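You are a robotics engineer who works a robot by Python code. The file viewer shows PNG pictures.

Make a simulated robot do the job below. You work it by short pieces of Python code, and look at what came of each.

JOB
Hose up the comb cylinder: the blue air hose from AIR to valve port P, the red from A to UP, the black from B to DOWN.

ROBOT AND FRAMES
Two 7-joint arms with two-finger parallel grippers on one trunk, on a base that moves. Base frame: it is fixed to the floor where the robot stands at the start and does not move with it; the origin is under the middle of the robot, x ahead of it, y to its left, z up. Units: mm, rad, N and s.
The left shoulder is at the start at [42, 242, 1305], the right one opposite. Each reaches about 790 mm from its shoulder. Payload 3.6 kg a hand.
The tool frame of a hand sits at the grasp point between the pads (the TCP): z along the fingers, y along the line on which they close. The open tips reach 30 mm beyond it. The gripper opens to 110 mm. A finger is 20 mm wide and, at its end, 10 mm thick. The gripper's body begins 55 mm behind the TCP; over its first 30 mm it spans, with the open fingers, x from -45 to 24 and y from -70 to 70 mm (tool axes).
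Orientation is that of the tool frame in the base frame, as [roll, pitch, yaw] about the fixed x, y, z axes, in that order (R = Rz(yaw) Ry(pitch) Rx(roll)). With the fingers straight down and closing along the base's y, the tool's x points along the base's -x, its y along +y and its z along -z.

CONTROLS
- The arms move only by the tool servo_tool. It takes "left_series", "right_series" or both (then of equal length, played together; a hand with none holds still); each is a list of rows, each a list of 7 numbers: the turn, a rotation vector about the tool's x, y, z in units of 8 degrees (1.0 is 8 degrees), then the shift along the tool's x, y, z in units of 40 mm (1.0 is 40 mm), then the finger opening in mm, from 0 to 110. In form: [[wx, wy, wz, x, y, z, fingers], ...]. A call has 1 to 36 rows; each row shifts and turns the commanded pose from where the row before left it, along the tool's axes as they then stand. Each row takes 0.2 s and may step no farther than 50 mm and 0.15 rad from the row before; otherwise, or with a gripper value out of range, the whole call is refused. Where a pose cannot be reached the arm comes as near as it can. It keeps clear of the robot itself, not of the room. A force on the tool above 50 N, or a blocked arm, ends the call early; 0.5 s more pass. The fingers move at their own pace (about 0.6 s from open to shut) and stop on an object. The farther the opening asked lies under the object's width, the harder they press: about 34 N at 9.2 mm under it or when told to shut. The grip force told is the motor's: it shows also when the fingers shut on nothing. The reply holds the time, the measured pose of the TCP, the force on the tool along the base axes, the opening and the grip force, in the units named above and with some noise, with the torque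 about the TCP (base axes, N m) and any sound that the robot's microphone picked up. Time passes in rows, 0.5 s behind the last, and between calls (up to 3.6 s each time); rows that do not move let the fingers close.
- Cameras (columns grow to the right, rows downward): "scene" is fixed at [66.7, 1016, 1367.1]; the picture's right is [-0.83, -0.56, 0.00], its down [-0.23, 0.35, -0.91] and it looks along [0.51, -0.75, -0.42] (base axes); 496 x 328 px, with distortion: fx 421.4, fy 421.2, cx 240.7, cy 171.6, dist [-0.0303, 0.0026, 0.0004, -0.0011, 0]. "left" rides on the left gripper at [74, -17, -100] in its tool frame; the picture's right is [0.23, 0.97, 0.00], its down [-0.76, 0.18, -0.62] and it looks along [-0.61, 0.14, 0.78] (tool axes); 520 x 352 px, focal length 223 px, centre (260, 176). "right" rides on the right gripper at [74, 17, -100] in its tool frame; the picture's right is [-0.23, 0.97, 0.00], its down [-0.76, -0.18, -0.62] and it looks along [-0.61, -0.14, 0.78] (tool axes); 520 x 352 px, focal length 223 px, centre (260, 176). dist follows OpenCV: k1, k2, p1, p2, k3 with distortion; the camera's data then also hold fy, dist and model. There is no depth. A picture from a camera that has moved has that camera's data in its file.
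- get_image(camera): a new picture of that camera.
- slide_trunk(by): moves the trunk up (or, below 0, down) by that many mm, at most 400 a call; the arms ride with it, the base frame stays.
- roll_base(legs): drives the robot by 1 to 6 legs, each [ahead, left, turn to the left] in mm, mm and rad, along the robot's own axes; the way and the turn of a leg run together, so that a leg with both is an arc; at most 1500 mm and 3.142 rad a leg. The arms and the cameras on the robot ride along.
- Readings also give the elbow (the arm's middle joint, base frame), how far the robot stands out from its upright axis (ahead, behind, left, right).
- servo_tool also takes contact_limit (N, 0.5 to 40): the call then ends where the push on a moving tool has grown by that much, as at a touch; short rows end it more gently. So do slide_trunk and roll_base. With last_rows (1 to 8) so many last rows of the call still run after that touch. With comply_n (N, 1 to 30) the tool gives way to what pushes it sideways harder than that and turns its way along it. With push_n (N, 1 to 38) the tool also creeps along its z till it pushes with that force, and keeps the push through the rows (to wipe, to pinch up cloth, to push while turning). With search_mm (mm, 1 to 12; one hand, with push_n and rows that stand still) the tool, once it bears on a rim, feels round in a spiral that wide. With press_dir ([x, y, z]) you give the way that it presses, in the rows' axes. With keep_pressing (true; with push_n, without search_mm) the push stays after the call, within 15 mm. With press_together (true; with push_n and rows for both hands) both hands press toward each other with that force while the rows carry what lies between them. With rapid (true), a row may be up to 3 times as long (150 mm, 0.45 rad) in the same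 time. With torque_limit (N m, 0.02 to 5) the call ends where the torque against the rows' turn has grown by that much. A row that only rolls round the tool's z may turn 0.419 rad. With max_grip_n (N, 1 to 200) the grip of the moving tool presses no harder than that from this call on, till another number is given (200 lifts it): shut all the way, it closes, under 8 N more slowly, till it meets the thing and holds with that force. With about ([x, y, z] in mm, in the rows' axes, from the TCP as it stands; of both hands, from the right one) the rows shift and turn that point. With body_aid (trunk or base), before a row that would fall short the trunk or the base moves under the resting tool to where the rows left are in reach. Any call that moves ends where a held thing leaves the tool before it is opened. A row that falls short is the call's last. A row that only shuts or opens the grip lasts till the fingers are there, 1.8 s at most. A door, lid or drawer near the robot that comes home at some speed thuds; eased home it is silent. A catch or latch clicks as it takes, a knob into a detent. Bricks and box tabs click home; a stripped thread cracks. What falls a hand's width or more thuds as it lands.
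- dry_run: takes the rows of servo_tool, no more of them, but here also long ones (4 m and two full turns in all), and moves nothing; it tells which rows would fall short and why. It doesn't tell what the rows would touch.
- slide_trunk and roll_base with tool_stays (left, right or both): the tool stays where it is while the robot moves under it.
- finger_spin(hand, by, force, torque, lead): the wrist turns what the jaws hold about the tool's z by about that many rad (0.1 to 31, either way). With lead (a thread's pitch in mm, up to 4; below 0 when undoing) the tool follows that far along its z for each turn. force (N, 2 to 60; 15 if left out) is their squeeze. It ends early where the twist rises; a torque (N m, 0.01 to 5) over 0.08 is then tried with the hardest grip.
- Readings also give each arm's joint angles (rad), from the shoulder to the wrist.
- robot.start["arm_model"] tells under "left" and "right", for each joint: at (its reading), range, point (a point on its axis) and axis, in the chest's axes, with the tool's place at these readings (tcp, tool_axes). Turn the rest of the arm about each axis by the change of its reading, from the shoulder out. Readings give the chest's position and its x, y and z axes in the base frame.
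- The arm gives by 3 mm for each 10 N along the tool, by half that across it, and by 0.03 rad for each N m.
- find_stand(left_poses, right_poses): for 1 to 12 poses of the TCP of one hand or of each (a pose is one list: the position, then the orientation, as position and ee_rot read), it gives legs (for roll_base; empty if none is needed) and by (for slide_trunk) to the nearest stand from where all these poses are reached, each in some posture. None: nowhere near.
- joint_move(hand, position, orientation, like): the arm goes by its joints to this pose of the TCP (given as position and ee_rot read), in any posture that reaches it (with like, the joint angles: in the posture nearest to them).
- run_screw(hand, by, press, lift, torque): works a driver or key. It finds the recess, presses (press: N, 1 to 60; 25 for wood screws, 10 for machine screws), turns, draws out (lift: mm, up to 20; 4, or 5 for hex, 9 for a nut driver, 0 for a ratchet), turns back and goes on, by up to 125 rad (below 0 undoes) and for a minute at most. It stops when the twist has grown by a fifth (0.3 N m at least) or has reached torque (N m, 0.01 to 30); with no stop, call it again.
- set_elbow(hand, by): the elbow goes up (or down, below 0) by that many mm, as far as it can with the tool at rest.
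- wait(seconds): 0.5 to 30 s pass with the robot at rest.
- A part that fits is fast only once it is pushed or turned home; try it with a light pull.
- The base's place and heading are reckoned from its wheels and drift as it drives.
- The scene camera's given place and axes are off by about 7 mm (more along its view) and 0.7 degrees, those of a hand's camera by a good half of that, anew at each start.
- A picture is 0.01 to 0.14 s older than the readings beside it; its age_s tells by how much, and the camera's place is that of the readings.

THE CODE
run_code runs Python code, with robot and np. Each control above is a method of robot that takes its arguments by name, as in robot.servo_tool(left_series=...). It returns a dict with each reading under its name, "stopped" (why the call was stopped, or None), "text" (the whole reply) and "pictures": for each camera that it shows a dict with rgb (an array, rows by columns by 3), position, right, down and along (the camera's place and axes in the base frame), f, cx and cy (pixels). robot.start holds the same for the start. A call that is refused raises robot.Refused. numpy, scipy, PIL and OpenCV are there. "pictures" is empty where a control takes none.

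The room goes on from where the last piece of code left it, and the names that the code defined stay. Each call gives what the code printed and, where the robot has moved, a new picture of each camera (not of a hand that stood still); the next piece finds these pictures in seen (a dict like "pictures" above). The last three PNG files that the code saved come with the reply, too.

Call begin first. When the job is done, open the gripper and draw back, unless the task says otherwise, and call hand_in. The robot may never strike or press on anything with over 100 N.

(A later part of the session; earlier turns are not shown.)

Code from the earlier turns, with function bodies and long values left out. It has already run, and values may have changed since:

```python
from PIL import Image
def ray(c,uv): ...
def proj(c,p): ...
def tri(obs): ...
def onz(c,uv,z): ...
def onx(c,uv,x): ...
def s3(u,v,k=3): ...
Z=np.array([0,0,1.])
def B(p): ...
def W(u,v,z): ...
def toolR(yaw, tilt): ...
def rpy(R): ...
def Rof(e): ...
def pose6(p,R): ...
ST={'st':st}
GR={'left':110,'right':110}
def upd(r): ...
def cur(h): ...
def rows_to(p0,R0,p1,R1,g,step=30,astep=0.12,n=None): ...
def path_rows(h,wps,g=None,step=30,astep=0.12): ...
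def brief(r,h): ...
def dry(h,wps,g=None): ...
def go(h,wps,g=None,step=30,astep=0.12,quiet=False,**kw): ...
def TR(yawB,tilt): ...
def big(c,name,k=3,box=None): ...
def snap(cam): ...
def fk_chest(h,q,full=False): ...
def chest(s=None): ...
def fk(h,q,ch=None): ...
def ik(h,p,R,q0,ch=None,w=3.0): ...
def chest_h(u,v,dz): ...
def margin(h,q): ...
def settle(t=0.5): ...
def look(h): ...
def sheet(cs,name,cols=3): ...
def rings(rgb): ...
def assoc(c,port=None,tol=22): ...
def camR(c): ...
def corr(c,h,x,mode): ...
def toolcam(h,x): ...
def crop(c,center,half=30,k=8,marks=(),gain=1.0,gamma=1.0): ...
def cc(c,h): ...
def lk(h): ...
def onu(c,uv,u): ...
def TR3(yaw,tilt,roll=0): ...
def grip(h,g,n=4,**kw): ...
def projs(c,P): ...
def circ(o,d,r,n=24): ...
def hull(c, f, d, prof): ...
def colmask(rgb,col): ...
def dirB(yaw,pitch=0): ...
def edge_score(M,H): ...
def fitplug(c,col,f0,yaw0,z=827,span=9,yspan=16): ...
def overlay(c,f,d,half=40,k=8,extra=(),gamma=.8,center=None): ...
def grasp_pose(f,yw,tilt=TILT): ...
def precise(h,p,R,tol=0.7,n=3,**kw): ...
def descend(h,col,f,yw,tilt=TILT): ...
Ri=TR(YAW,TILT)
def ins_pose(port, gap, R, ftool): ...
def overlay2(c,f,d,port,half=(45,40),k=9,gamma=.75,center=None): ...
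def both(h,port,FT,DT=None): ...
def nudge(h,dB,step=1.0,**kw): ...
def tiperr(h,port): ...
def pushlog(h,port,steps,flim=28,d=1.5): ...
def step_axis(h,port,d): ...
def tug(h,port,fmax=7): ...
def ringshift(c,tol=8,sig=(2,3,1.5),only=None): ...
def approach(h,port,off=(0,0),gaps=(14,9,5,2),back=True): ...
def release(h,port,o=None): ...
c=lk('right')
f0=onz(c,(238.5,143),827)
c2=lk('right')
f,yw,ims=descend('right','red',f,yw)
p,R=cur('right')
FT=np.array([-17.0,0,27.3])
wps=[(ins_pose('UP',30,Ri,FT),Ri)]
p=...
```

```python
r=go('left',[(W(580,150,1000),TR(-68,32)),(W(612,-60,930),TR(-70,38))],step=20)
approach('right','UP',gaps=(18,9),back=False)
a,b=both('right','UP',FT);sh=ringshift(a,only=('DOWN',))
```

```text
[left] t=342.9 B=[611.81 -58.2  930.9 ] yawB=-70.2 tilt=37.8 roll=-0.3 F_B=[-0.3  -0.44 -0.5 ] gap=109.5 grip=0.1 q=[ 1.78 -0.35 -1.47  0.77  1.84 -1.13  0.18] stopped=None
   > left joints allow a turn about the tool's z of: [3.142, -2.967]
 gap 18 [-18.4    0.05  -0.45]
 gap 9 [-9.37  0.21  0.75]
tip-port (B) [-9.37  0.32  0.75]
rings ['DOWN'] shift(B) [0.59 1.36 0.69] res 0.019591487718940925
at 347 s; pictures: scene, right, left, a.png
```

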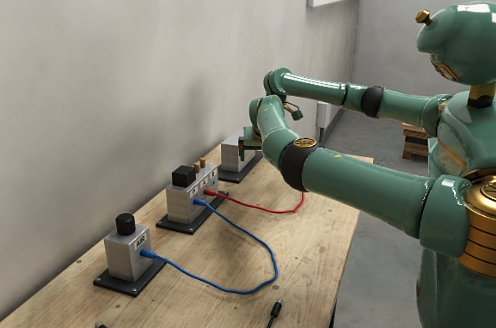

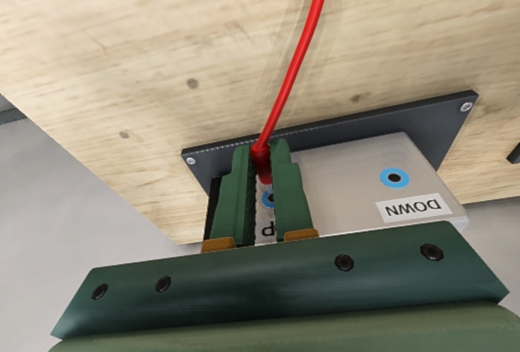

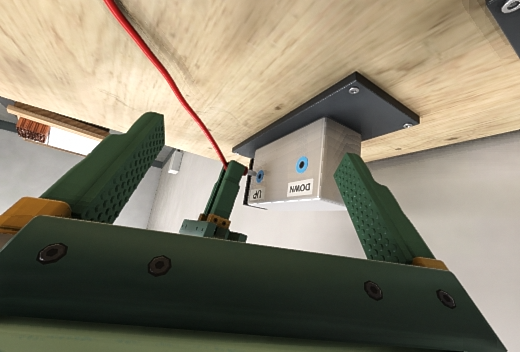

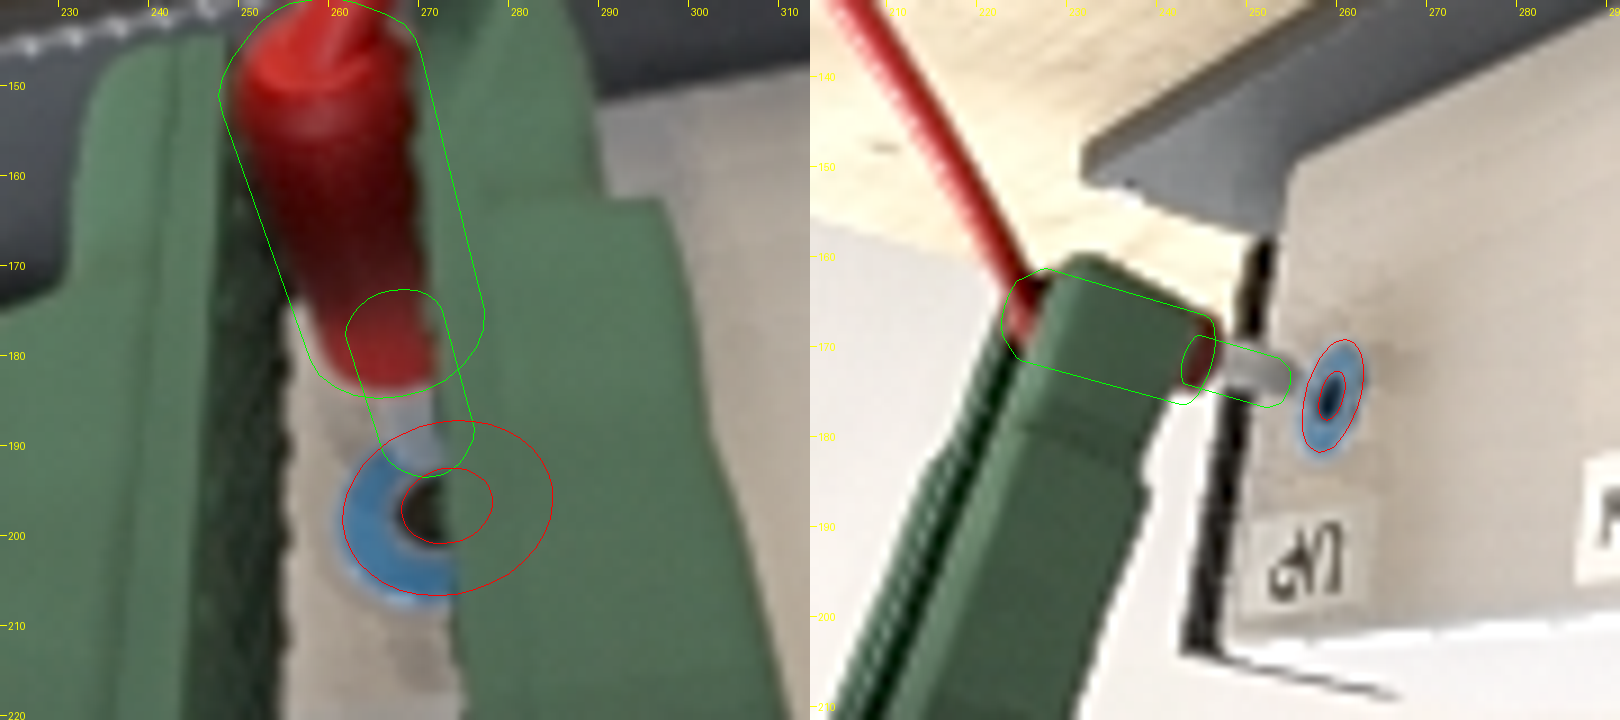

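```python
approach('right','UP',off=(-0.2,0.6),gaps=(4,1),back=False)
r=nudge('right',[11,0,0],contact_limit=10);e=tiperr('right','UP');print(e)
if e[0]>4: r=pushlog('right','UP',14,flim=22)
a,b=both('right','UP',FT)
```

```text
gap 4 [-3.55  0.22  0.85]
 gap 1 [-1.22 -0.88 -0.05]
[right] t=352.9 B=[ 676.87 -230.88  904.9 ] yawB=-0.7 tilt=10.0 roll=0.1 F_B=[-4.44 -0.14  2.7 ] gap=11.9 grip=34.4 q=[ 1.62  0.85 -1.15  1.13  1.92 -1.93  0.85] stopped=None
   > right joints allow a turn about the tool's z of: [2.269, -3.84]
[8.35 0.03 0.98]
0 [ 7.95 -1.66  0.8 ] [-8.34 -0.3   1.7 ] 11.9 []
1 [ 9.6  -1.36 -0.23] [-11.7    0.71   1.9 ] 11.9 []
2 [ 9.61 -1.77  2.23] [-14.2   -0.51   2.2 ] 11.9 []
3 [ 9.8  -1.81  2.13] [-14.83  -0.58   2.3 ] 11.9 []
4 [12.8  -1.37  1.7 ] [-12.3  -0.7   2.2] 11.9 []
5 [14.67 -0.93  0.83] [-13.64  -0.73   2.1 ] 11.9 ['heard: snap']
6 [14.75 -0.92  0.89] [-20.5    2.14   3.  ] 11.9 []
7 [14.8  -0.94  0.92] [-24.87   1.72   3.2 ] 11.9 []
tip-port (B) [14.79 -1.12  0.92]
at 359 s; pictures: scene, right, a.png
```

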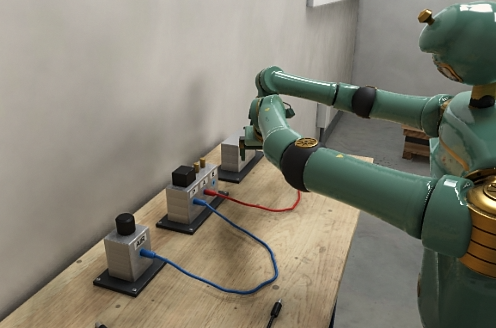

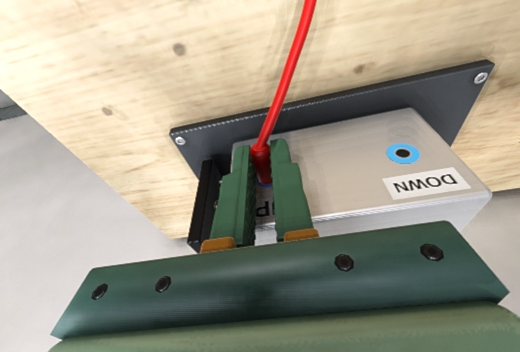

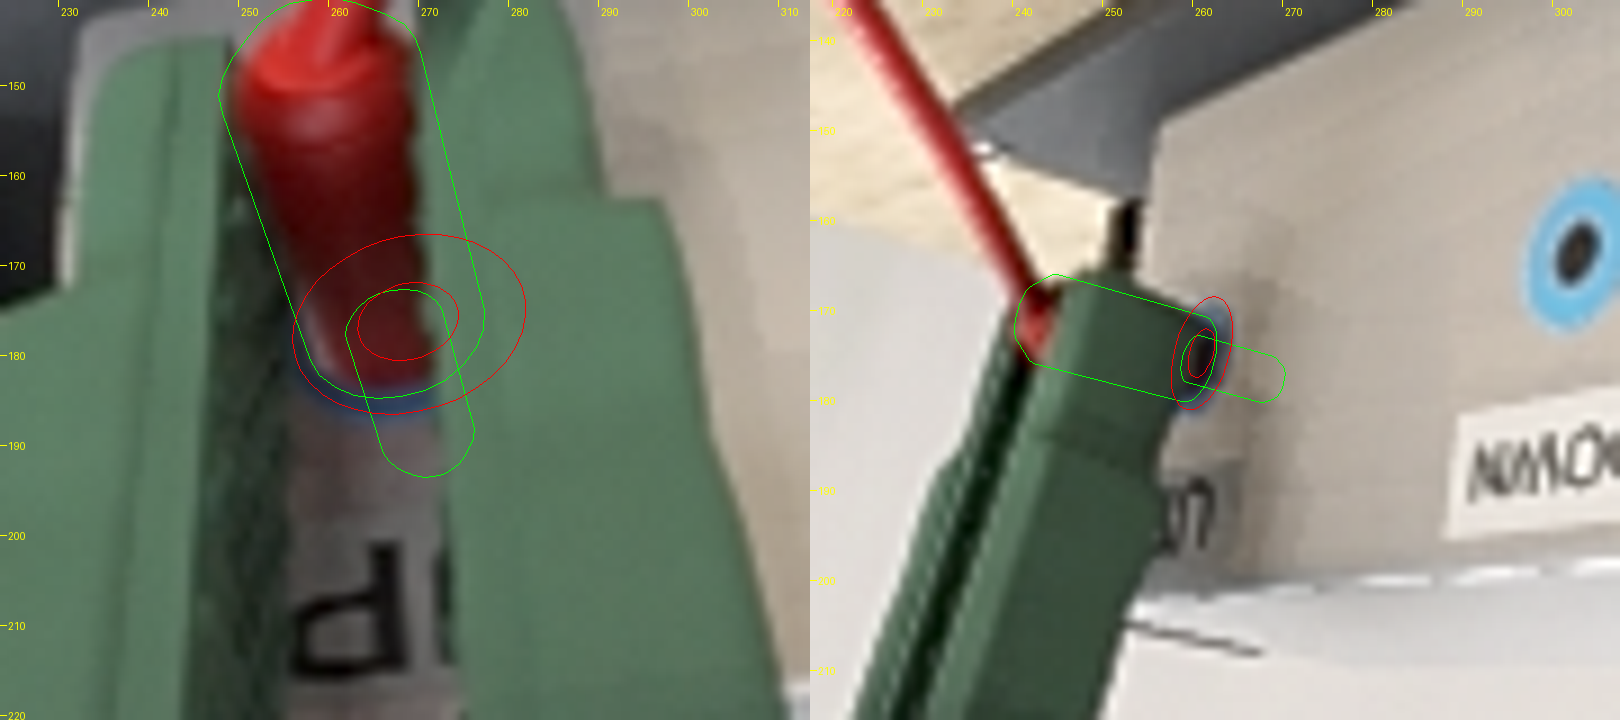

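```python
release('right','UP','left')
go('left',[(W(590,100,1020),TR(-60,25)),(W(520,420,1080),TR(-10,0))],quiet=True)
go('right',[(W(520,-60,1080),TR(10,0))],g=110)
r=upd(robot.slide_trunk(by=100));brief(r,'left')
a=lk('right');b=lk('left');sheet([a,b],'b',1)
im=Image.open('b.png');im.resize((im.width*2,im.height*2),Image.BICUBIC).save('b.png')
```

```text
-6.061272858762584 [14.67 -0.93  0.98] [-5.37  0.2   1.1 ] 11.9 []
   -1.2 [14.72 -0.91  0.85] [-2.69 -0.15  1.8 ] 11.9 []
   -1.2 [14.62 -0.91  0.9 ] [ 2.79 -1.3   2.  ] 11.9 []
   -1.2 [14.76 -1.02  1.02] [ 3.91 -1.33  2.3 ] 11.9 []
   -1.2 [14.66 -1.    1.02] [ 7.11 -0.67 -0.3 ] 11.9 []
   2.1340665905044185 [14.76 -1.02  1.02] [ 2.52 -1.14  2.7 ] 11.9 []
[right] t=364.4 B=[ 682.6  -231.84  903.5 ] yawB=-0.7 tilt=10.0 roll=-0.1 F_B=[0.13 0.59 0.7 ] gap=29.7 grip=0.1 q=[ 1.63  0.83 -1.15  1.09  1.9  -1.92  0.84] stopped=None
   > right joints allow a turn about the tool's z of: [2.269, -3.84]
[right] t=366.7 B=[ 661.87 -231.54  981.9 ] yawB=-0.7 tilt=10.1 roll=-0.0 F_B=[-0.17  0.14  0.1 ] gap=29.7 grip=0.0 q=[ 1.78  0.88 -1.16  1.18  2.09 -2.15  1.  ] stopped=None
   > right joints allow a turn about the tool's z of: [2.094, -4.363]
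[right] t=373.7 B=[ 519.6  -60.6 1081.6] yawB=10.2 tilt=0.1 roll=-0.0 F_B=[ 0.27 -0.16 -0.2 ] gap=110.0 grip=0.1 q=[ 2.23  0.86 -1.52  1.77  2.81 -2.37  1.67] stopped=None
   > right joints allow a turn about the tool's z of: [1.92, -4.712]
[left] t=375.5 B=[ 520.76  418.2  1179.8 ] yawB=-9.9 tilt=0.1 roll=0.1 F_B=[ 0.67 -0.66  0.5 ] gap=109.5 grip=0.2 q=[ 2.39  0.71 -1.95  1.63  2.72 -1.99  1.33] stopped=None
at 377 s; pictures: scene, right, left, a.png, b.png
```

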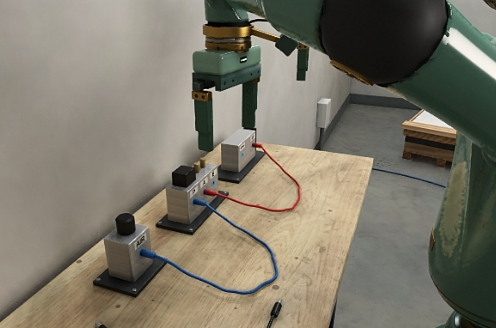

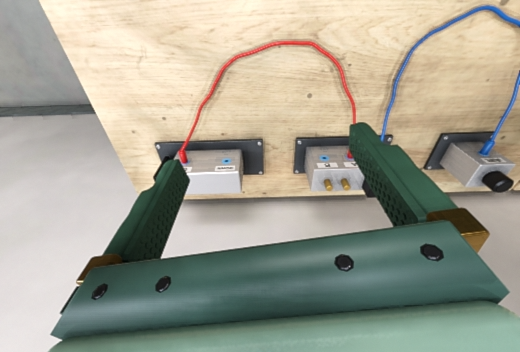

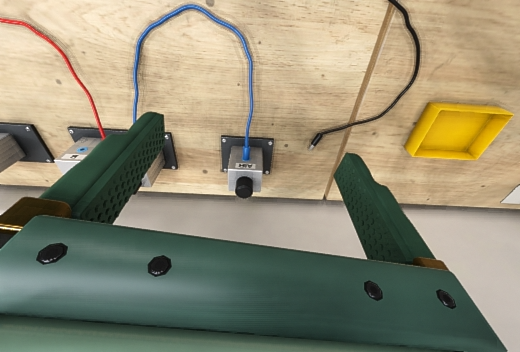

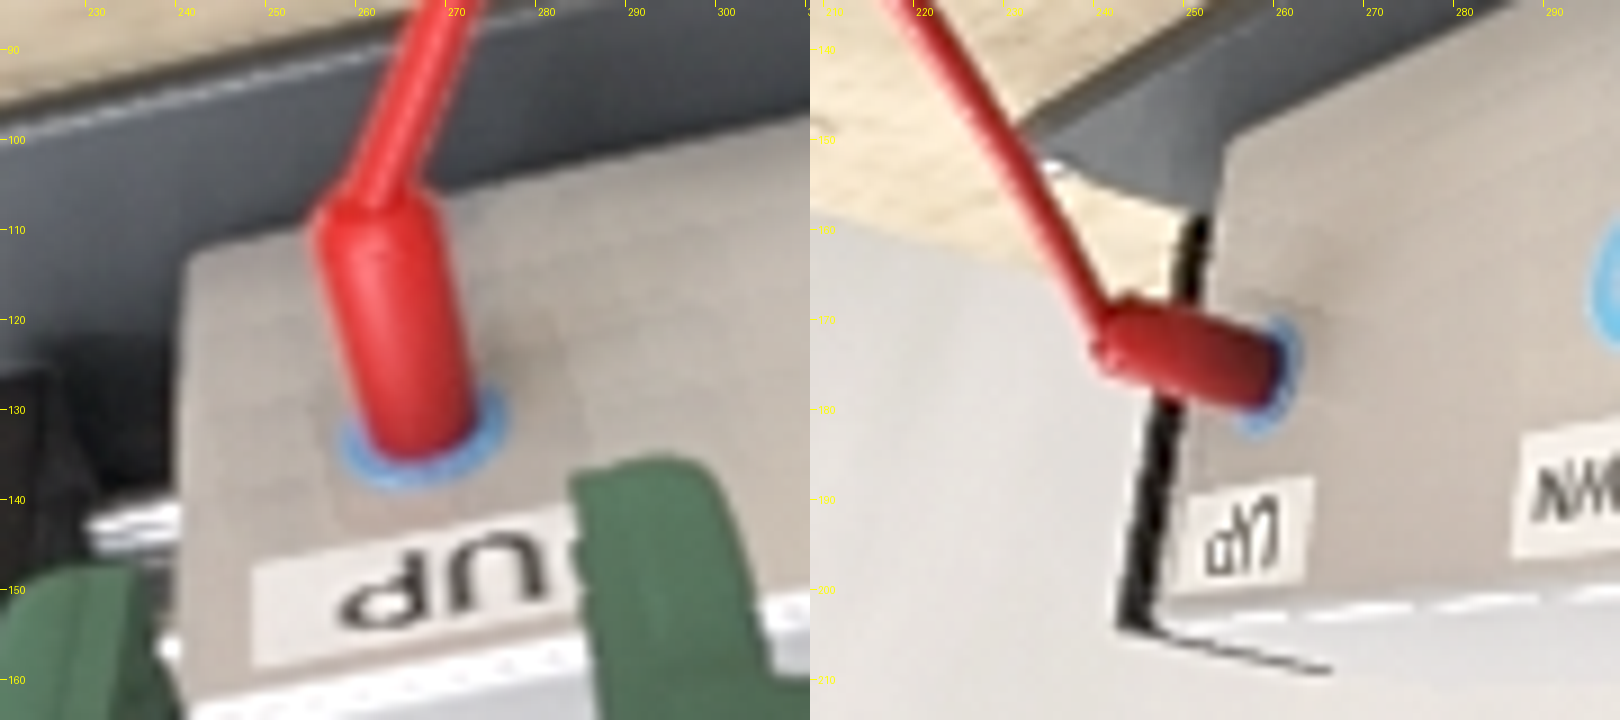

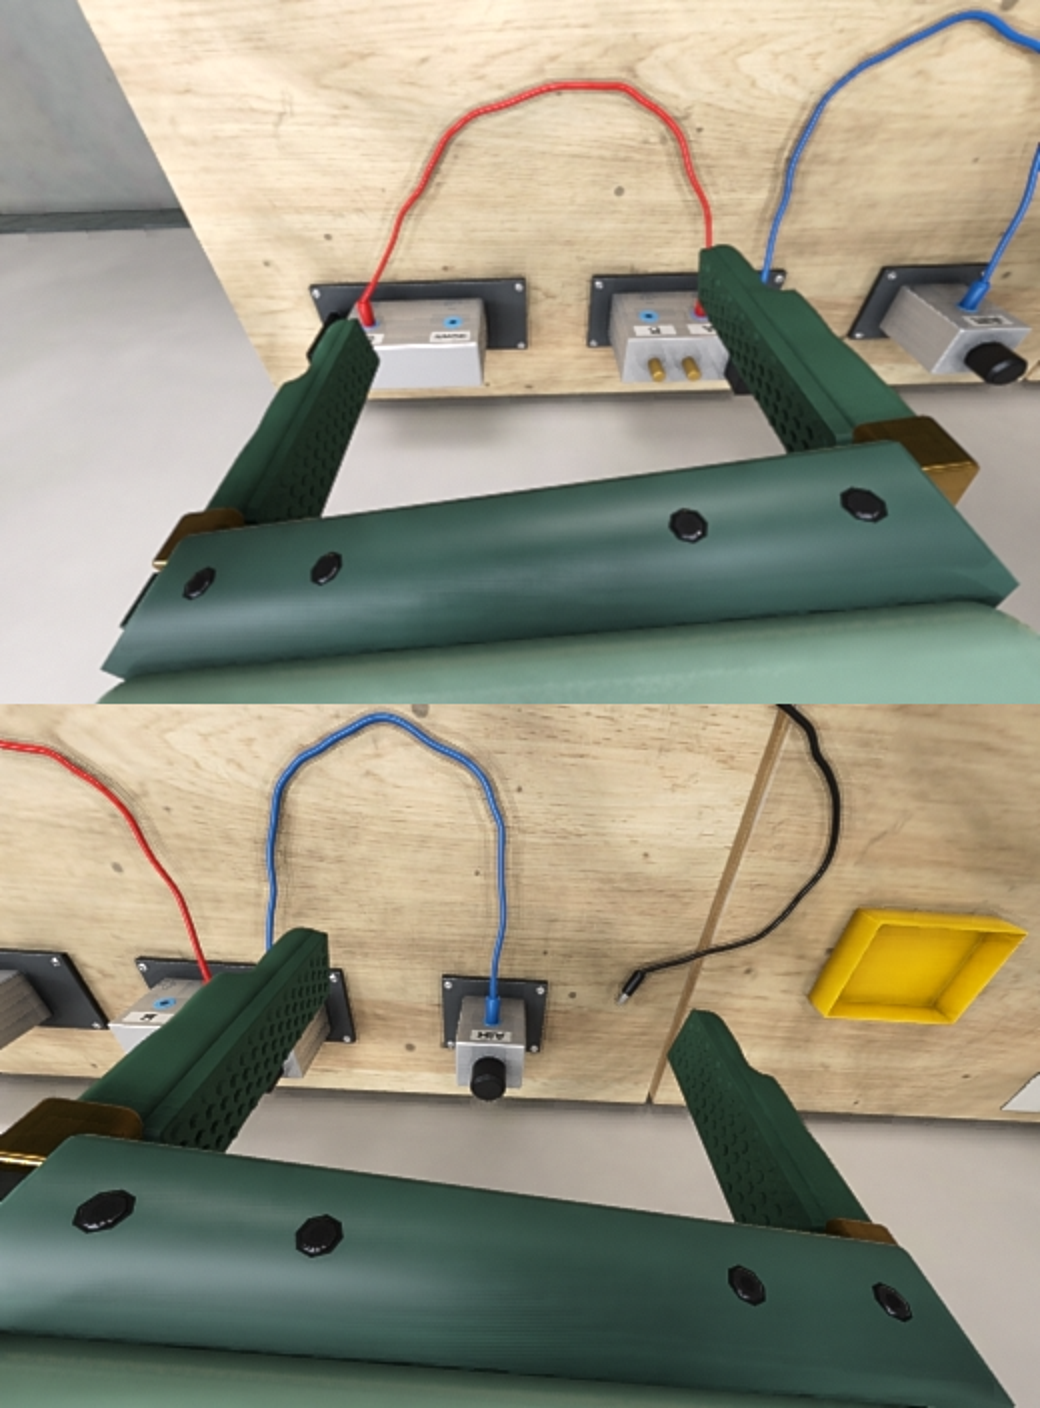

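```python
print(B(onz(b,(313,146),827)),B(onz(b,(320,136),827)),B(onz(b,(190,6),823)),ST['st']['chest position'],B(ST['st']['robot x, y, heading']))
sdR=np.array([1.8,0.5,-1.7,1.8,-2.1,1.7,-1.0]);sdL=np.array([1.8,.5,-1.6,1.5,2,-1.7,1.2])
for (u,v,dz),L_ in [((30,500,-170),[('right',(430,410,851),-105,10),('left',(690,565,851),-30,10),('right',(520,320,960),-30,10),('left',(540,590,960),0,10)]),
                   ((30,30,-220),[('right',(520,-170,960),-10,10),('left',(520,90,960),0,10),('right',(695,-142,904),0,10),('left',(697,67,904),0,10)]),
                   ((30,-20,-220),[('right',(695,-142,904),0,10),('left',(697,67,904),0,10)])]:
    ch=chest_h(u,v,dz)
    for h,p,y,t in L_:
        q,e=ik(h,W(*p),TR(y,t),sdR if h=='right' else sdL,ch);print(v,h,p,y,q,'err %.1f marg %.2f'%(e,margin(h,q)),B(fk(h,q,ch)[2][3]).round())
```

```text
[707.   553.12 827.  ] [680.6  563.45 827.  ] [463.88 306.91 823.  ] [35.9, 206.2, 1192.9] [ 30.13 196.43   0.21]
500 right (430, 410, 851) -105 [ 1.67  0.41 -1.78  1.98 -2.31  1.89 -0.32] err 0.0 marg 0.53 [ 417.  159. 1097.]
500 left (690, 565, 851) -30 [ 1.6   0.12 -1.58  0.85  1.87 -1.5   0.66] err 0.1 marg 0.53 [ 431.  751. 1080.]
500 right (520, 320, 960) -30 [ 2.06  0.7  -1.88  1.98 -2.1   1.7  -1.87] err 0.0 marg 0.53 [ 370.   79. 1198.]
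500 left (540, 590, 960) 0 [ 1.95  0.48 -1.74  1.82  2.04 -1.69  1.86] err 0.0 marg 0.69 [ 408.  860. 1178.]
30 right (520, -170, 960) -10 [ 2.2   0.82 -1.82  2.05 -2.03  1.75 -2.3 ] err 0.1 marg 0.46 [ 355. -421. 1164.]
30 left (520, 90, 960) 0 [ 2.15  0.41 -1.74  1.88  2.2  -1.71  1.97] err 0.1 marg 0.63 [ 419.  370. 1175.]
30 right (695, -142, 904) 0 [ 1.96  0.42 -1.82  1.18 -1.96  1.58 -2.85] err 0.2 marg 0.15 [ 430. -313. 1119.]
30 left (697, 67, 904) 0 [ 1.85  0.06 -1.62  0.9   2.03 -1.74  1.38] err 0.1 marg 0.46 [ 449.  261. 1092.]
-20 right (695, -142, 904) 0 [ 1.95  0.3  -1.81  1.12 -1.96  1.59 -2.8 ] err 0.2 marg 0.20 [ 440. -327. 1118.]
-20 left (697, 67, 904) 0 [ 1.85  0.21 -1.62  1.04  2.03 -1.73  1.36] err 0.0 marg 0.61 [ 447.  259. 1093.]
at 377 s; pictures: none, as the robot has not moved
```

```python
q,e=ik('right',W(500,-60,1150),TR(-60,10),np.array([2.1,.7,-1.9,1.9,-2.1,1.7,-1.4]));print(q,e)
r=upd(robot.joint_move(hand='right',position=W(500,-60,1150).tolist(),orientation=rpy(TR(-60,10)).tolist(),like=q.tolist()));brief(r,'right')
go('left',[(W(540,350,1130),TR(-20,10))])
r=upd(robot.roll_base(legs=[[0,300,0]]));brief(r,'right');brief(r,'left');print(B(r['robot x, y, heading']),r['robot x, y, heading'],r['stands out'])
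r=upd(robot.slide_trunk(by=-60));print(r['chest position'])
a=lk('right');b=lk('left');sheet([a,b],'a',2)
```

```text
[ 2.36  0.78 -1.95  1.83 -1.94  2.   -1.81] 0.03350127089235586
[right] t=382.5 B=[ 500.2   -59.88 1150.2 ] yawB=-60.0 tilt=9.8 roll=-0.2 F_B=[-0.54 -0.6   0.5 ] gap=110.0 grip=0.2 q=[ 2.38  0.78 -1.97  1.82 -1.91  1.98 -1.81] stopped=None
[left] t=383.6 B=[ 541.61  349.15 1127.9 ] yawB=-20.4 tilt=9.9 roll=0.4 F_B=[ 0.1  -0.02  0.9 ] gap=109.5 grip=0.1 q=[ 2.2   0.64 -1.82  1.73  2.37 -1.72  1.23] stopped=None
   > left joints allow a turn about the tool's z of: [4.887, -2.269]
[right] t=385.9 B=[ 501.64  241.86 1150.4 ] yawB=-59.9 tilt=10.1 roll=-0.0 F_B=[-0.2   0.04  0.3 ] gap=110.0 grip=0.0 q=[ 2.38  0.78 -1.97  1.83 -1.92  1.99 -1.81] stopped=None
[left] t=385.9 B=[ 542.5   649.78 1128.2 ] yawB=-20.4 tilt=10.3 roll=-0.0 F_B=[-0.69 -1.28  0.  ] gap=109.5 grip=0.1 q=[ 2.2   0.64 -1.82  1.74  2.36 -1.71  1.23] stopped=None
[ 31.52 496.55   0.21] [-76.7, 491.6, 0.212] [548.0, 320.0, 475.0, 516.0]
[-9.3, 506.2, 1135.1]
at 388 s; pictures: scene, right, left, a.png
```

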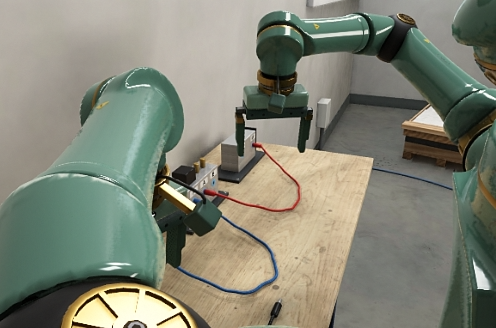

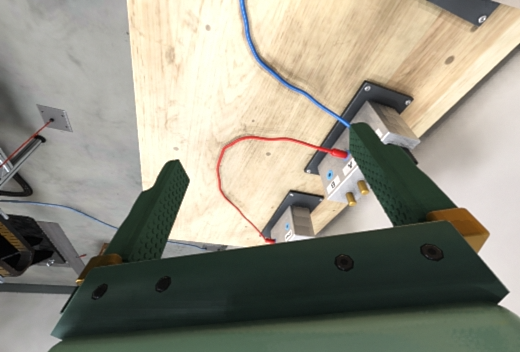

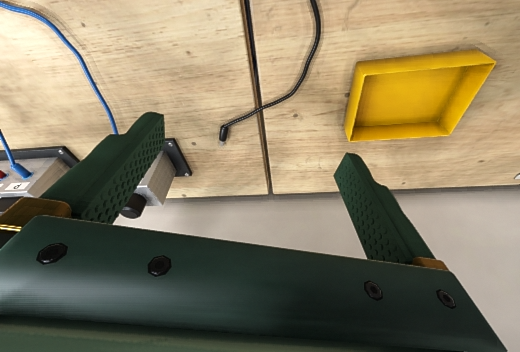

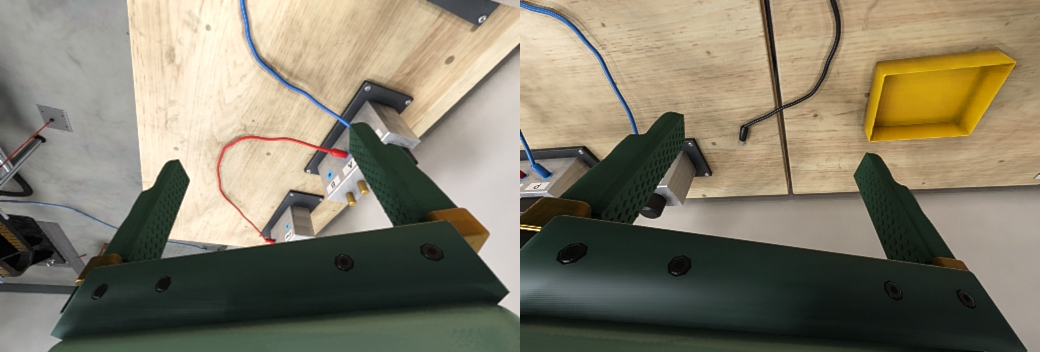

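```python
fL=onz(b,(223,139),827);print(B(fL))
pL,RL=grasp_pose(fL,-22)
print(dry('left',[(pL+Z*70,RL),(pL,RL)]))
go('left',[(pL+Z*70,RL)],g=40)
fR=W(429,390,827);pR,RR_=grasp_pose(fR,-105)
print(dry('right',[(W(450,370,1000),TR(-95,10)),(pR+Z*70,RR_),(pR,RR_)]))
go('right',[(W(450,370,1000),TR(-95,10)),(pR+Z*70,RR_)],g=40)
a=lk('right');b=lk('left')
fL,yL=fitplug(b,'black',fL,-22,span=9,yspan=24);fR,yR=fitplug(a,'black',fR,-105,span=12,yspan=24)
sheet([overlay(a,fR,dirB(yR)),overlay(b,fL,dirB(yL))],'a',2)
```

```text
[705.89 553.55 827.  ]
every row is in reach
[left] t=390.9 B=[686.3  558.29 922.2 ] yawB=-22.1 tilt=10.1 roll=0.2 F_B=[ 0.26 -0.67 -0.7 ] gap=39.9 grip=0.2 q=[ 1.79  0.17 -1.71  0.98  2.05 -1.57  0.9 ] stopped=None
   > left joints allow a turn about the tool's z of: [4.014, -2.443]
every row is in reach
[right] t=393.1 B=[434.56 410.07 923.  ] yawB=-105.0 tilt=10.2 roll=-0.3 F_B=[-0.84  0.39 -0.2 ] gap=39.9 grip=0.1 q=[ 1.88  0.39 -1.76  1.99 -2.1   1.9  -0.34] stopped=None
   > right joints allow a turn about the tool's z of: [3.84, -2.793]
plug front [704.02 551.38] yaw -22.5 score 0.51
plug front [437.19 389.76] yaw -90.8 score 0.55
at 394 s; pictures: scene, right, left, a.png
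```

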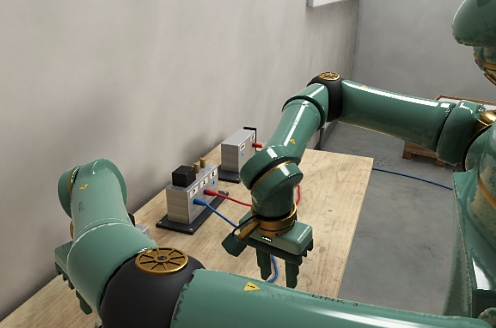

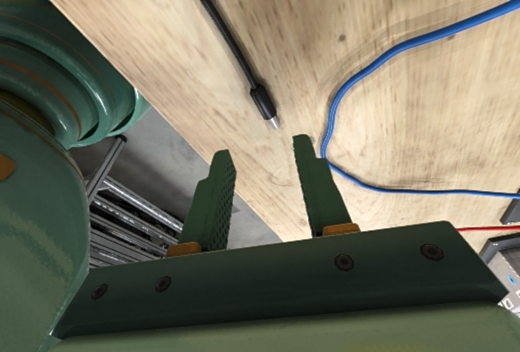

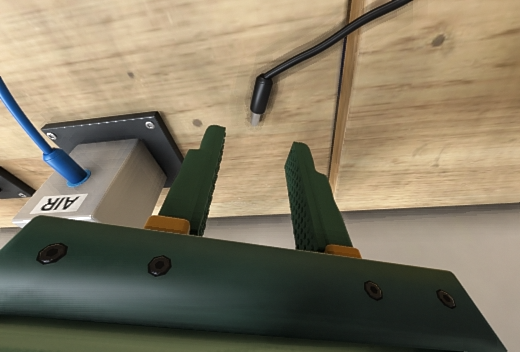

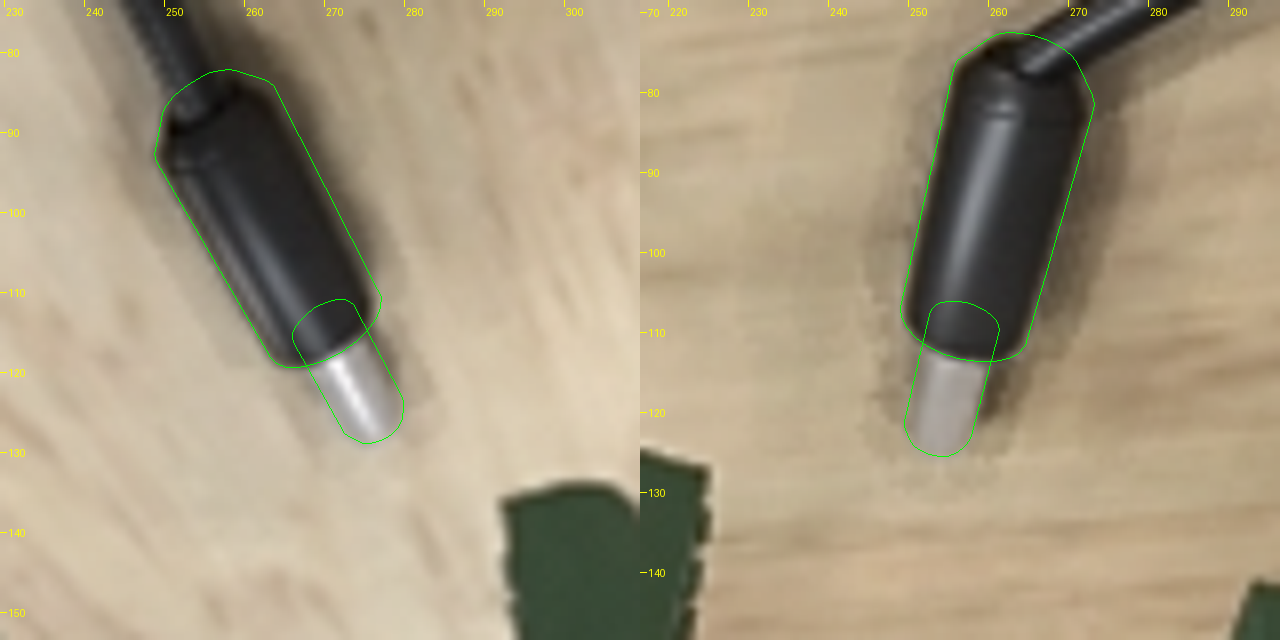

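```python
BACK=17
p,R=grasp_pose(fR,yR);go('right',[(p+Z*55,R)],quiet=True)
fL,yL,i1=descend('left','black',fL,yL)
fR,yR,i2=descend('right','black',fR,yR);sheet(i1+i2,'a',2)
```

```text
plug front [703.39 551.78] yaw -22.4 score 0.33
[left] t=401.3 B=[684.26 559.25 853.  ] yawB=-22.6 tilt=10.0 roll=0.1 F_B=[1.71 1.26 2.2 ] gap=31.7 grip=0.1 q=[ 1.66  0.15 -1.72  0.93  1.92 -1.44  0.83] stopped=stopped in row 10 (left hand): the force on the tool changed by as much as was asked; the commanded pose now lies on the row's line, as far along as the tool got
   > left joints allow a turn about the tool's z of: [3.84, -2.269]
   > stopped in row 10 (left hand): the force on the tool changed by as much as was asked; the commanded pose now lies on the row's line, as far along as the tool got
err [ 0.62 -0.57  1.38]
plug front [707.85 554.44] yaw -33.2 score 0.23
front in tool [-18.95   4.51  29.6 ]
plug front [436.45 391.85] yaw -100.1 score 0.50
[right] t=407.5 B=[440.82 411.54 851.2 ] yawB=-100.2 tilt=10.0 roll=0.2 F_B=[-1.66 -0.55  1.6 ] gap=32.5 grip=0.6 q=[ 1.76  0.36 -1.86  1.93 -2.21  1.77 -0.36] stopped=stopped in row 10 (right hand): the force on the tool changed by as much as was asked; the commanded pose now lies on the row's line, as far along as the tool got
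   > right joints allow a turn about the tool's z of: [3.84, -2.793]
   > stopped in row 10 (right hand): the force on the tool changed by as much as was asked; the commanded pose now lies on the row's line, as far along as the tool got
err [ 0.64 -1.32 -0.42]
plug front [437.09 391.58] yaw -99.7 score 0.40
front in tool [-15.82  -0.24  27.35]
at 408 s; pictures: scene, right, left, a.png
```

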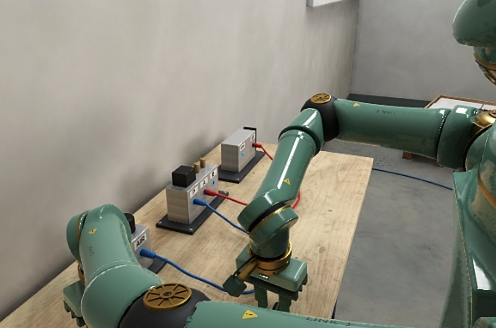

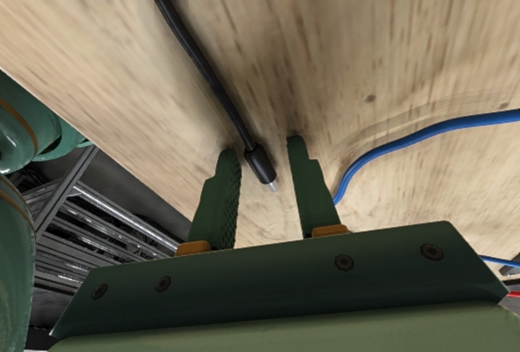

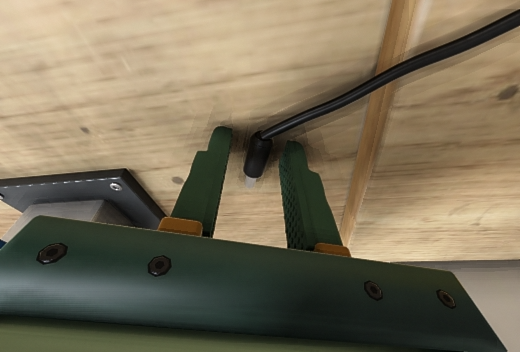

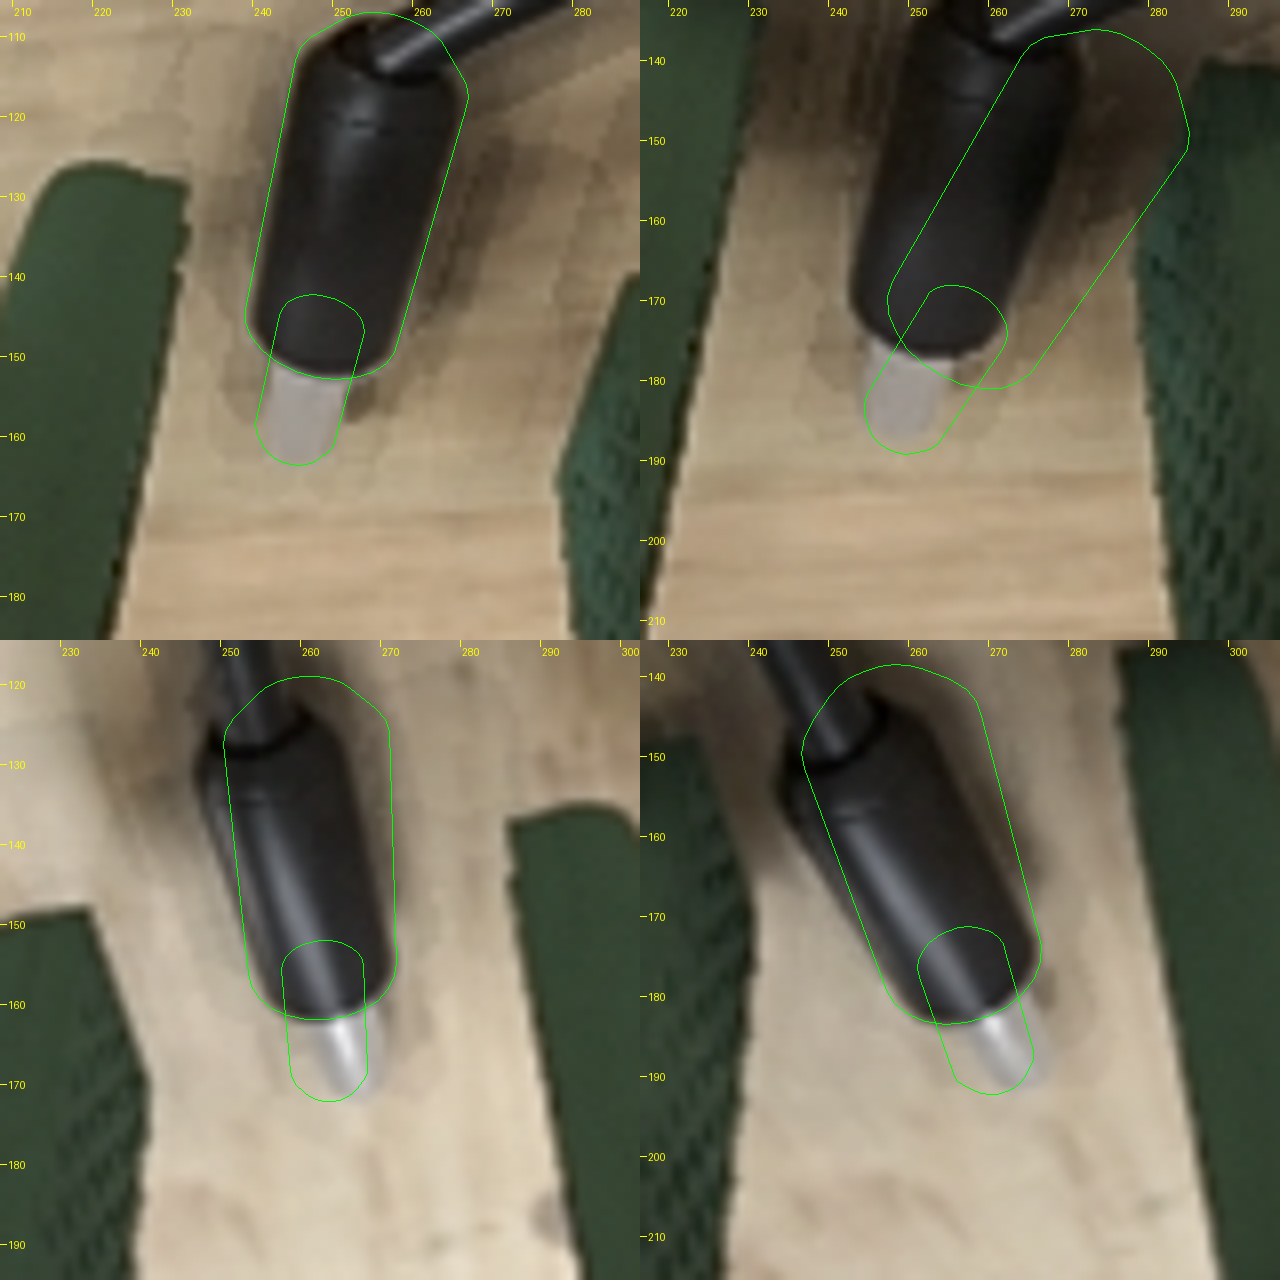

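```python
_cm=colmask
def colmask(rgb,col):
    if col!='black': return _cm(rgb,col)
    a=rgb.astype(float);r,g,b=a[...,0],a[...,1],a[...,2]
    return np.clip((110-a.mean(2))/50,0,1)*np.clip(1-((g-r)/(g+r+10)-.04)/.08,0,1)*np.clip(1-((r-b)/(r+b+10)-.04)/.10,0,1)
a=lk('right');fR,yR=fitplug(a,'black',fR,-91,span=3,yspan=8)
p,R=grasp_pose(fR,yR)
go('right',[(cur('right')[0]+Z*4,None),(p+Z*4,R)],step=3,astep=.05,quiet=True);settle()
go('right',[(p-Z*4,R)],step=1,contact_limit=2.5)
a=lk('right');b=lk('left')
fR,yR=fitplug(a,'black',fR,yR,span=3,yspan=8);fL,yL=fitplug(b,'black',W(704,551.5,827),-22.5,span=3,yspan=8)
for h,f in(('right',fR),('left',fL)):
    tp,tR=cur(h);print(h,tR.T@(f-tp))
sheet([overlay(a,fR,dirB(yR)),overlay(b,fL,dirB(yL))],'a',2)
```

```text
plug front [437.74 391.61] yaw -93.4 score 0.39
[right] t=412.4 B=[438.83 413.63 851.9 ] yawB=-93.3 tilt=9.9 roll=-0.4 F_B=[-0.05  0.22  0.4 ] gap=32.2 grip=0.1 q=[ 1.77  0.35 -1.88  1.95 -2.2   1.75 -0.46] stopped=stopped in row 7 (right hand): the force on the tool changed by as much as was asked; the commanded pose now lies on the row's line, as far along as the tool got
   > right joints allow a turn about the tool's z of: [3.84, -2.618]
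   > stopped in row 7 (right hand): the force on the tool changed by as much as was asked; the commanded pose now lies on the row's line, as far along as the tool got
plug front [436.07 392.63] yaw -95.7 score 0.37
plug front [704.6  553.06] yaw -30.8 score 0.31
right [-16.32  -1.03  27.83]
left [-16.67   2.18  29.22]
at 413 s; pictures: scene, right, a.png
```

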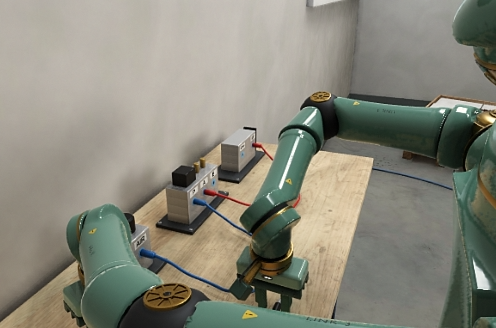

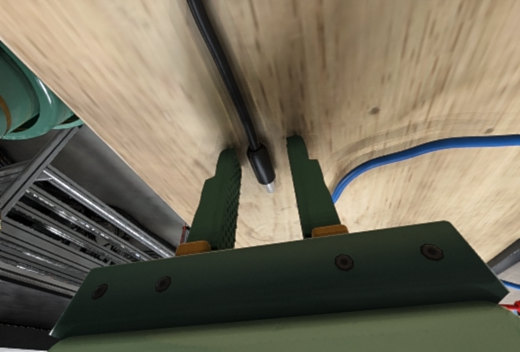

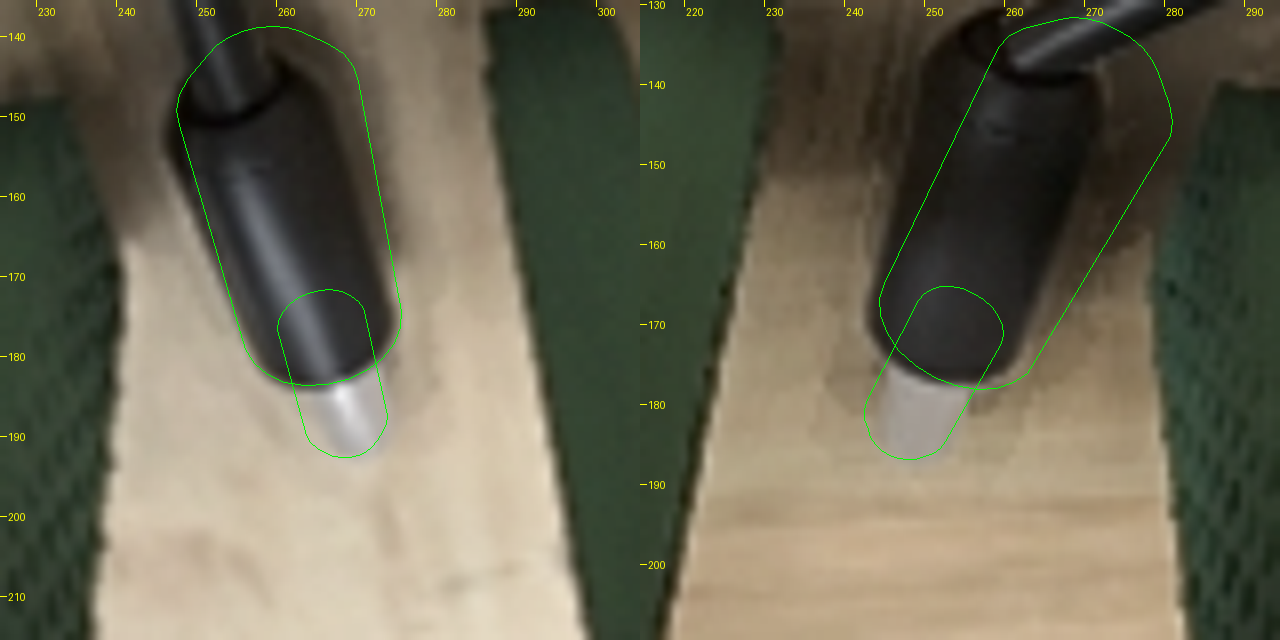

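```python
def go2(wl,wr,step=15,astep=.08,**kw):
    (pl,Rl),(pr,Rr_)=cur('left'),cur('right');L_=[];R_=[]
    for (p1,R1),(p2,R2) in zip(wl,wr):
        n=max(len(rows_to(pl,Rl,p1,R1,0,step,astep)),len(rows_to(pr,Rr_,p2,R2,0,step,astep)))
        L_+=rows_to(pl,Rl,p1,R1,GR['left'],n=n);R_+=rows_to(pr,Rr_,p2,R2,GR['right'],n=n);pl,Rl,pr,Rr_=p1,R1,p2,R2
    t=robot.dry_run(left_series=L_[:36],right_series=R_[:36])['text'];print(t)
    if 'short' in t: return None
    while L_:
        r=upd(robot.servo_tool(left_series=L_[:36],right_series=R_[:36],**kw));L_,R_=L_[36:],R_[36:]
        if r['stopped']: break
    brief(r,'left');brief(r,'right');return r
grip('left',0);grip('right',0)
(pl,Rl),(pr,Rr_)=cur('left'),cur('right')
a0=lk('right');b0=lk('left')
r=go2([(pl+Z*50,Rl)],[(pr+Z*50,Rr_)],step=10)
r=go2([(W(640,600,1000),TR(-15,10))],[(W(470,390,1000),TR(-70,10))])
a=lk('right');b=lk('left');sheet([a0,b0,a,b],'a',2)
```

```text
[left] t=414.6 B=[684.54 559.09 853.2 ] yawB=-22.5 tilt=9.7 roll=-0.1 F_B=[-0.12 -1.    0.2 ] gap=11.9 grip=34.0 q=[ 1.66  0.14 -1.71  0.91  1.94 -1.45  0.82] stopped=None
   > left joints allow a turn about the tool's z of: [3.84, -2.269]
[right] t=415.8 B=[438.76 413.33 851.5 ] yawB=-93.4 tilt=9.7 roll=0.1 F_B=[-0.54  0.33  0.8 ] gap=12.0 grip=34.0 q=[ 1.77  0.36 -1.88  1.95 -2.21  1.75 -0.45] stopped=None
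   > right joints allow a turn about the tool's z of: [3.84, -2.618]
every row is in reach
[left] t=418.1 B=[684.75 559.15 901.4 ] yawB=-22.5 tilt=9.7 roll=-0.1 F_B=[-0.04  0.73 -0.3 ] gap=11.9 grip=33.7 q=[ 1.74  0.17 -1.68  0.96  2.   -1.56  0.88] stopped=None
   > left joints allow a turn about the tool's z of: [3.84, -2.443]
   > right joints allow a turn about the tool's z of: [4.014, -2.618]
[right] t=418.1 B=[439.49 413.38 903.1 ] yawB=-93.4 tilt=10.0 roll=-0.1 F_B=[-0.66 -0.67  0.  ] gap=12.0 grip=33.7 q=[ 1.88  0.36 -1.82  1.98 -2.12  1.82 -0.49] stopped=None
   > left joints allow a turn about the tool's z of: [3.84, -2.443]
   > right joints allow a turn about the tool's z of: [4.014, -2.618]
every row is in reach
[left] t=420.8 B=[ 638.88  600.35 1000.2 ] yawB=-15.2 tilt=9.9 roll=-0.1 F_B=[-0.1   0.02 -0.5 ] gap=11.9 grip=34.2 q=[ 1.97  0.39 -1.72  1.35  2.17 -1.7   1.21] stopped=None
   > left joints allow a turn about the tool's z of: [4.538, -2.269]
   > right joints allow a turn about the tool's z of: [4.538, -1.92]
[right] t=420.8 B=[470.39 389.21 997.5 ] yawB=-70.2 tilt=10.1 roll=-0.1 F_B=[-0.44  0.3   0.3 ] gap=12.0 grip=34.3 q=[ 2.13  0.45 -1.81  1.97 -1.97  1.87 -1.06] stopped=None
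   > left joints allow a turn about the tool's z of: [4.538, -2.269]
   > right joints allow a turn about the tool's z of: [4.538, -1.92]
at 422 s; pictures: scene, right, left, a.png
```

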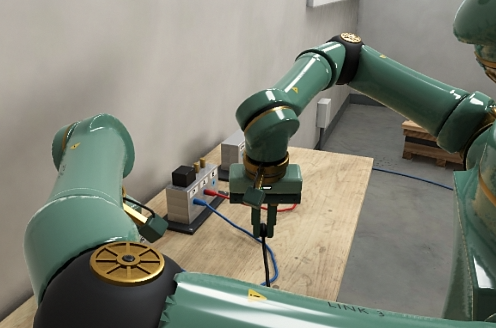

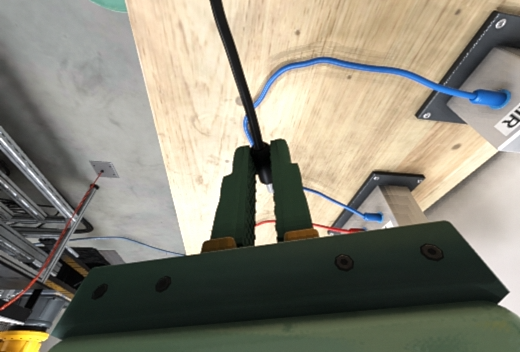

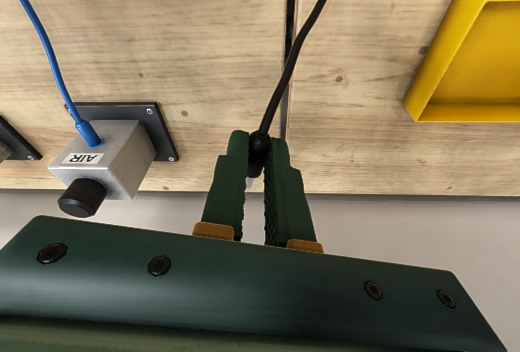

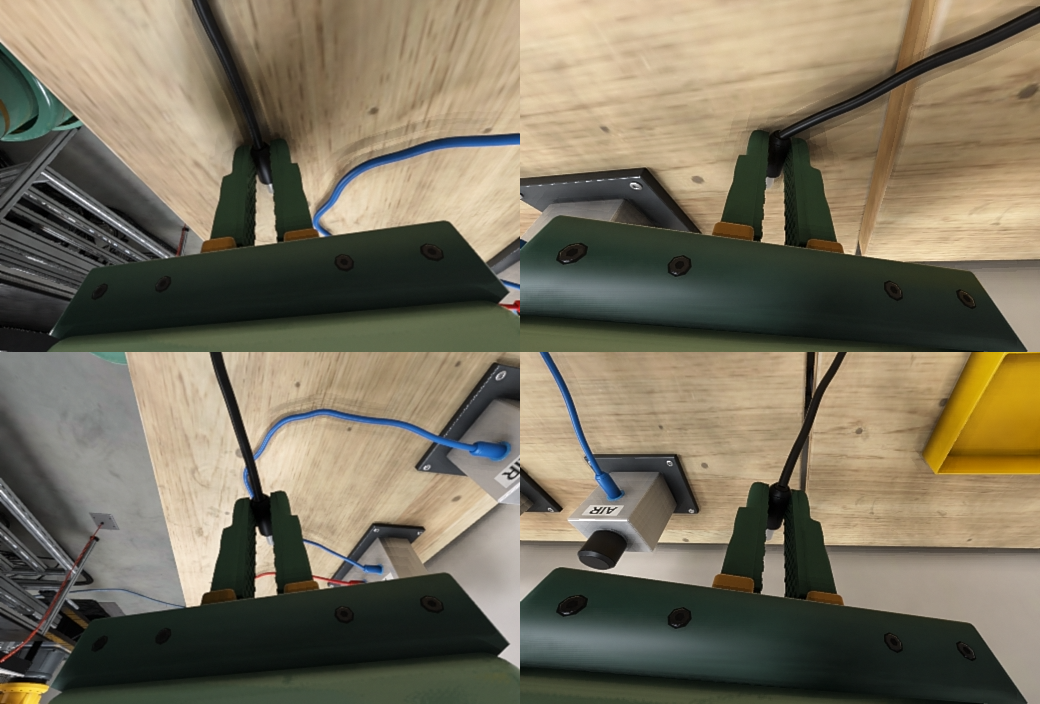

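```python
r=go2([(W(590,610,1030),TR(0,10))],[(W(580,340,1030),TR(-15,10))])
r=upd(robot.slide_trunk(by=110));brief(r,'left');brief(r,'right')
s=snap('scene');big(s,'a',3)
```

```text
every row is in reach
[left] t=425.0 B=[ 591.45  609.54 1030.1 ] yawB=0.0 tilt=10.0 roll=0.0 F_B=[-0.39  0.09 -0.1 ] gap=11.9 grip=34.3 q=[ 2.12  0.47 -1.8   1.6   2.25 -1.71  1.63] stopped=None
   > left joints allow a turn about the tool's z of: [5.236, -1.92]
   > right joints allow a turn about the tool's z of: [5.76, -0.698]
[right] t=425.0 B=[ 580.41  338.91 1031.2 ] yawB=-14.9 tilt=10.3 roll=-0.0 F_B=[-0.21  0.46 -1.  ] gap=12.0 grip=34.3 q=[ 2.21  0.54 -1.91  1.67 -1.88  1.67 -2.33] stopped=None
   > left joints allow a turn about the tool's z of: [5.236, -1.92]
   > right joints allow a turn about the tool's z of: [5.76, -0.698]
[left] t=427.0 B=[ 592.79  608.21 1140.  ] yawB=0.1 tilt=9.9 roll=0.0 F_B=[ 0.43 -0.81 -0.6 ] gap=11.8 grip=33.7 q=[ 1.98  0.41 -1.77  1.42  2.25 -1.74  1.54] stopped=None
[right] t=427.0 B=[ 578.65  339.3  1140.3 ] yawB=-15.1 tilt=10.5 roll=0.3 F_B=[ 0.65  0.16 -0.2 ] gap=12.0 grip=33.5 q=[ 2.11  0.47 -1.95  1.51 -1.83  1.64 -2.41] stopped=None
at 427 s; pictures: scene, right, left, a.png
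```

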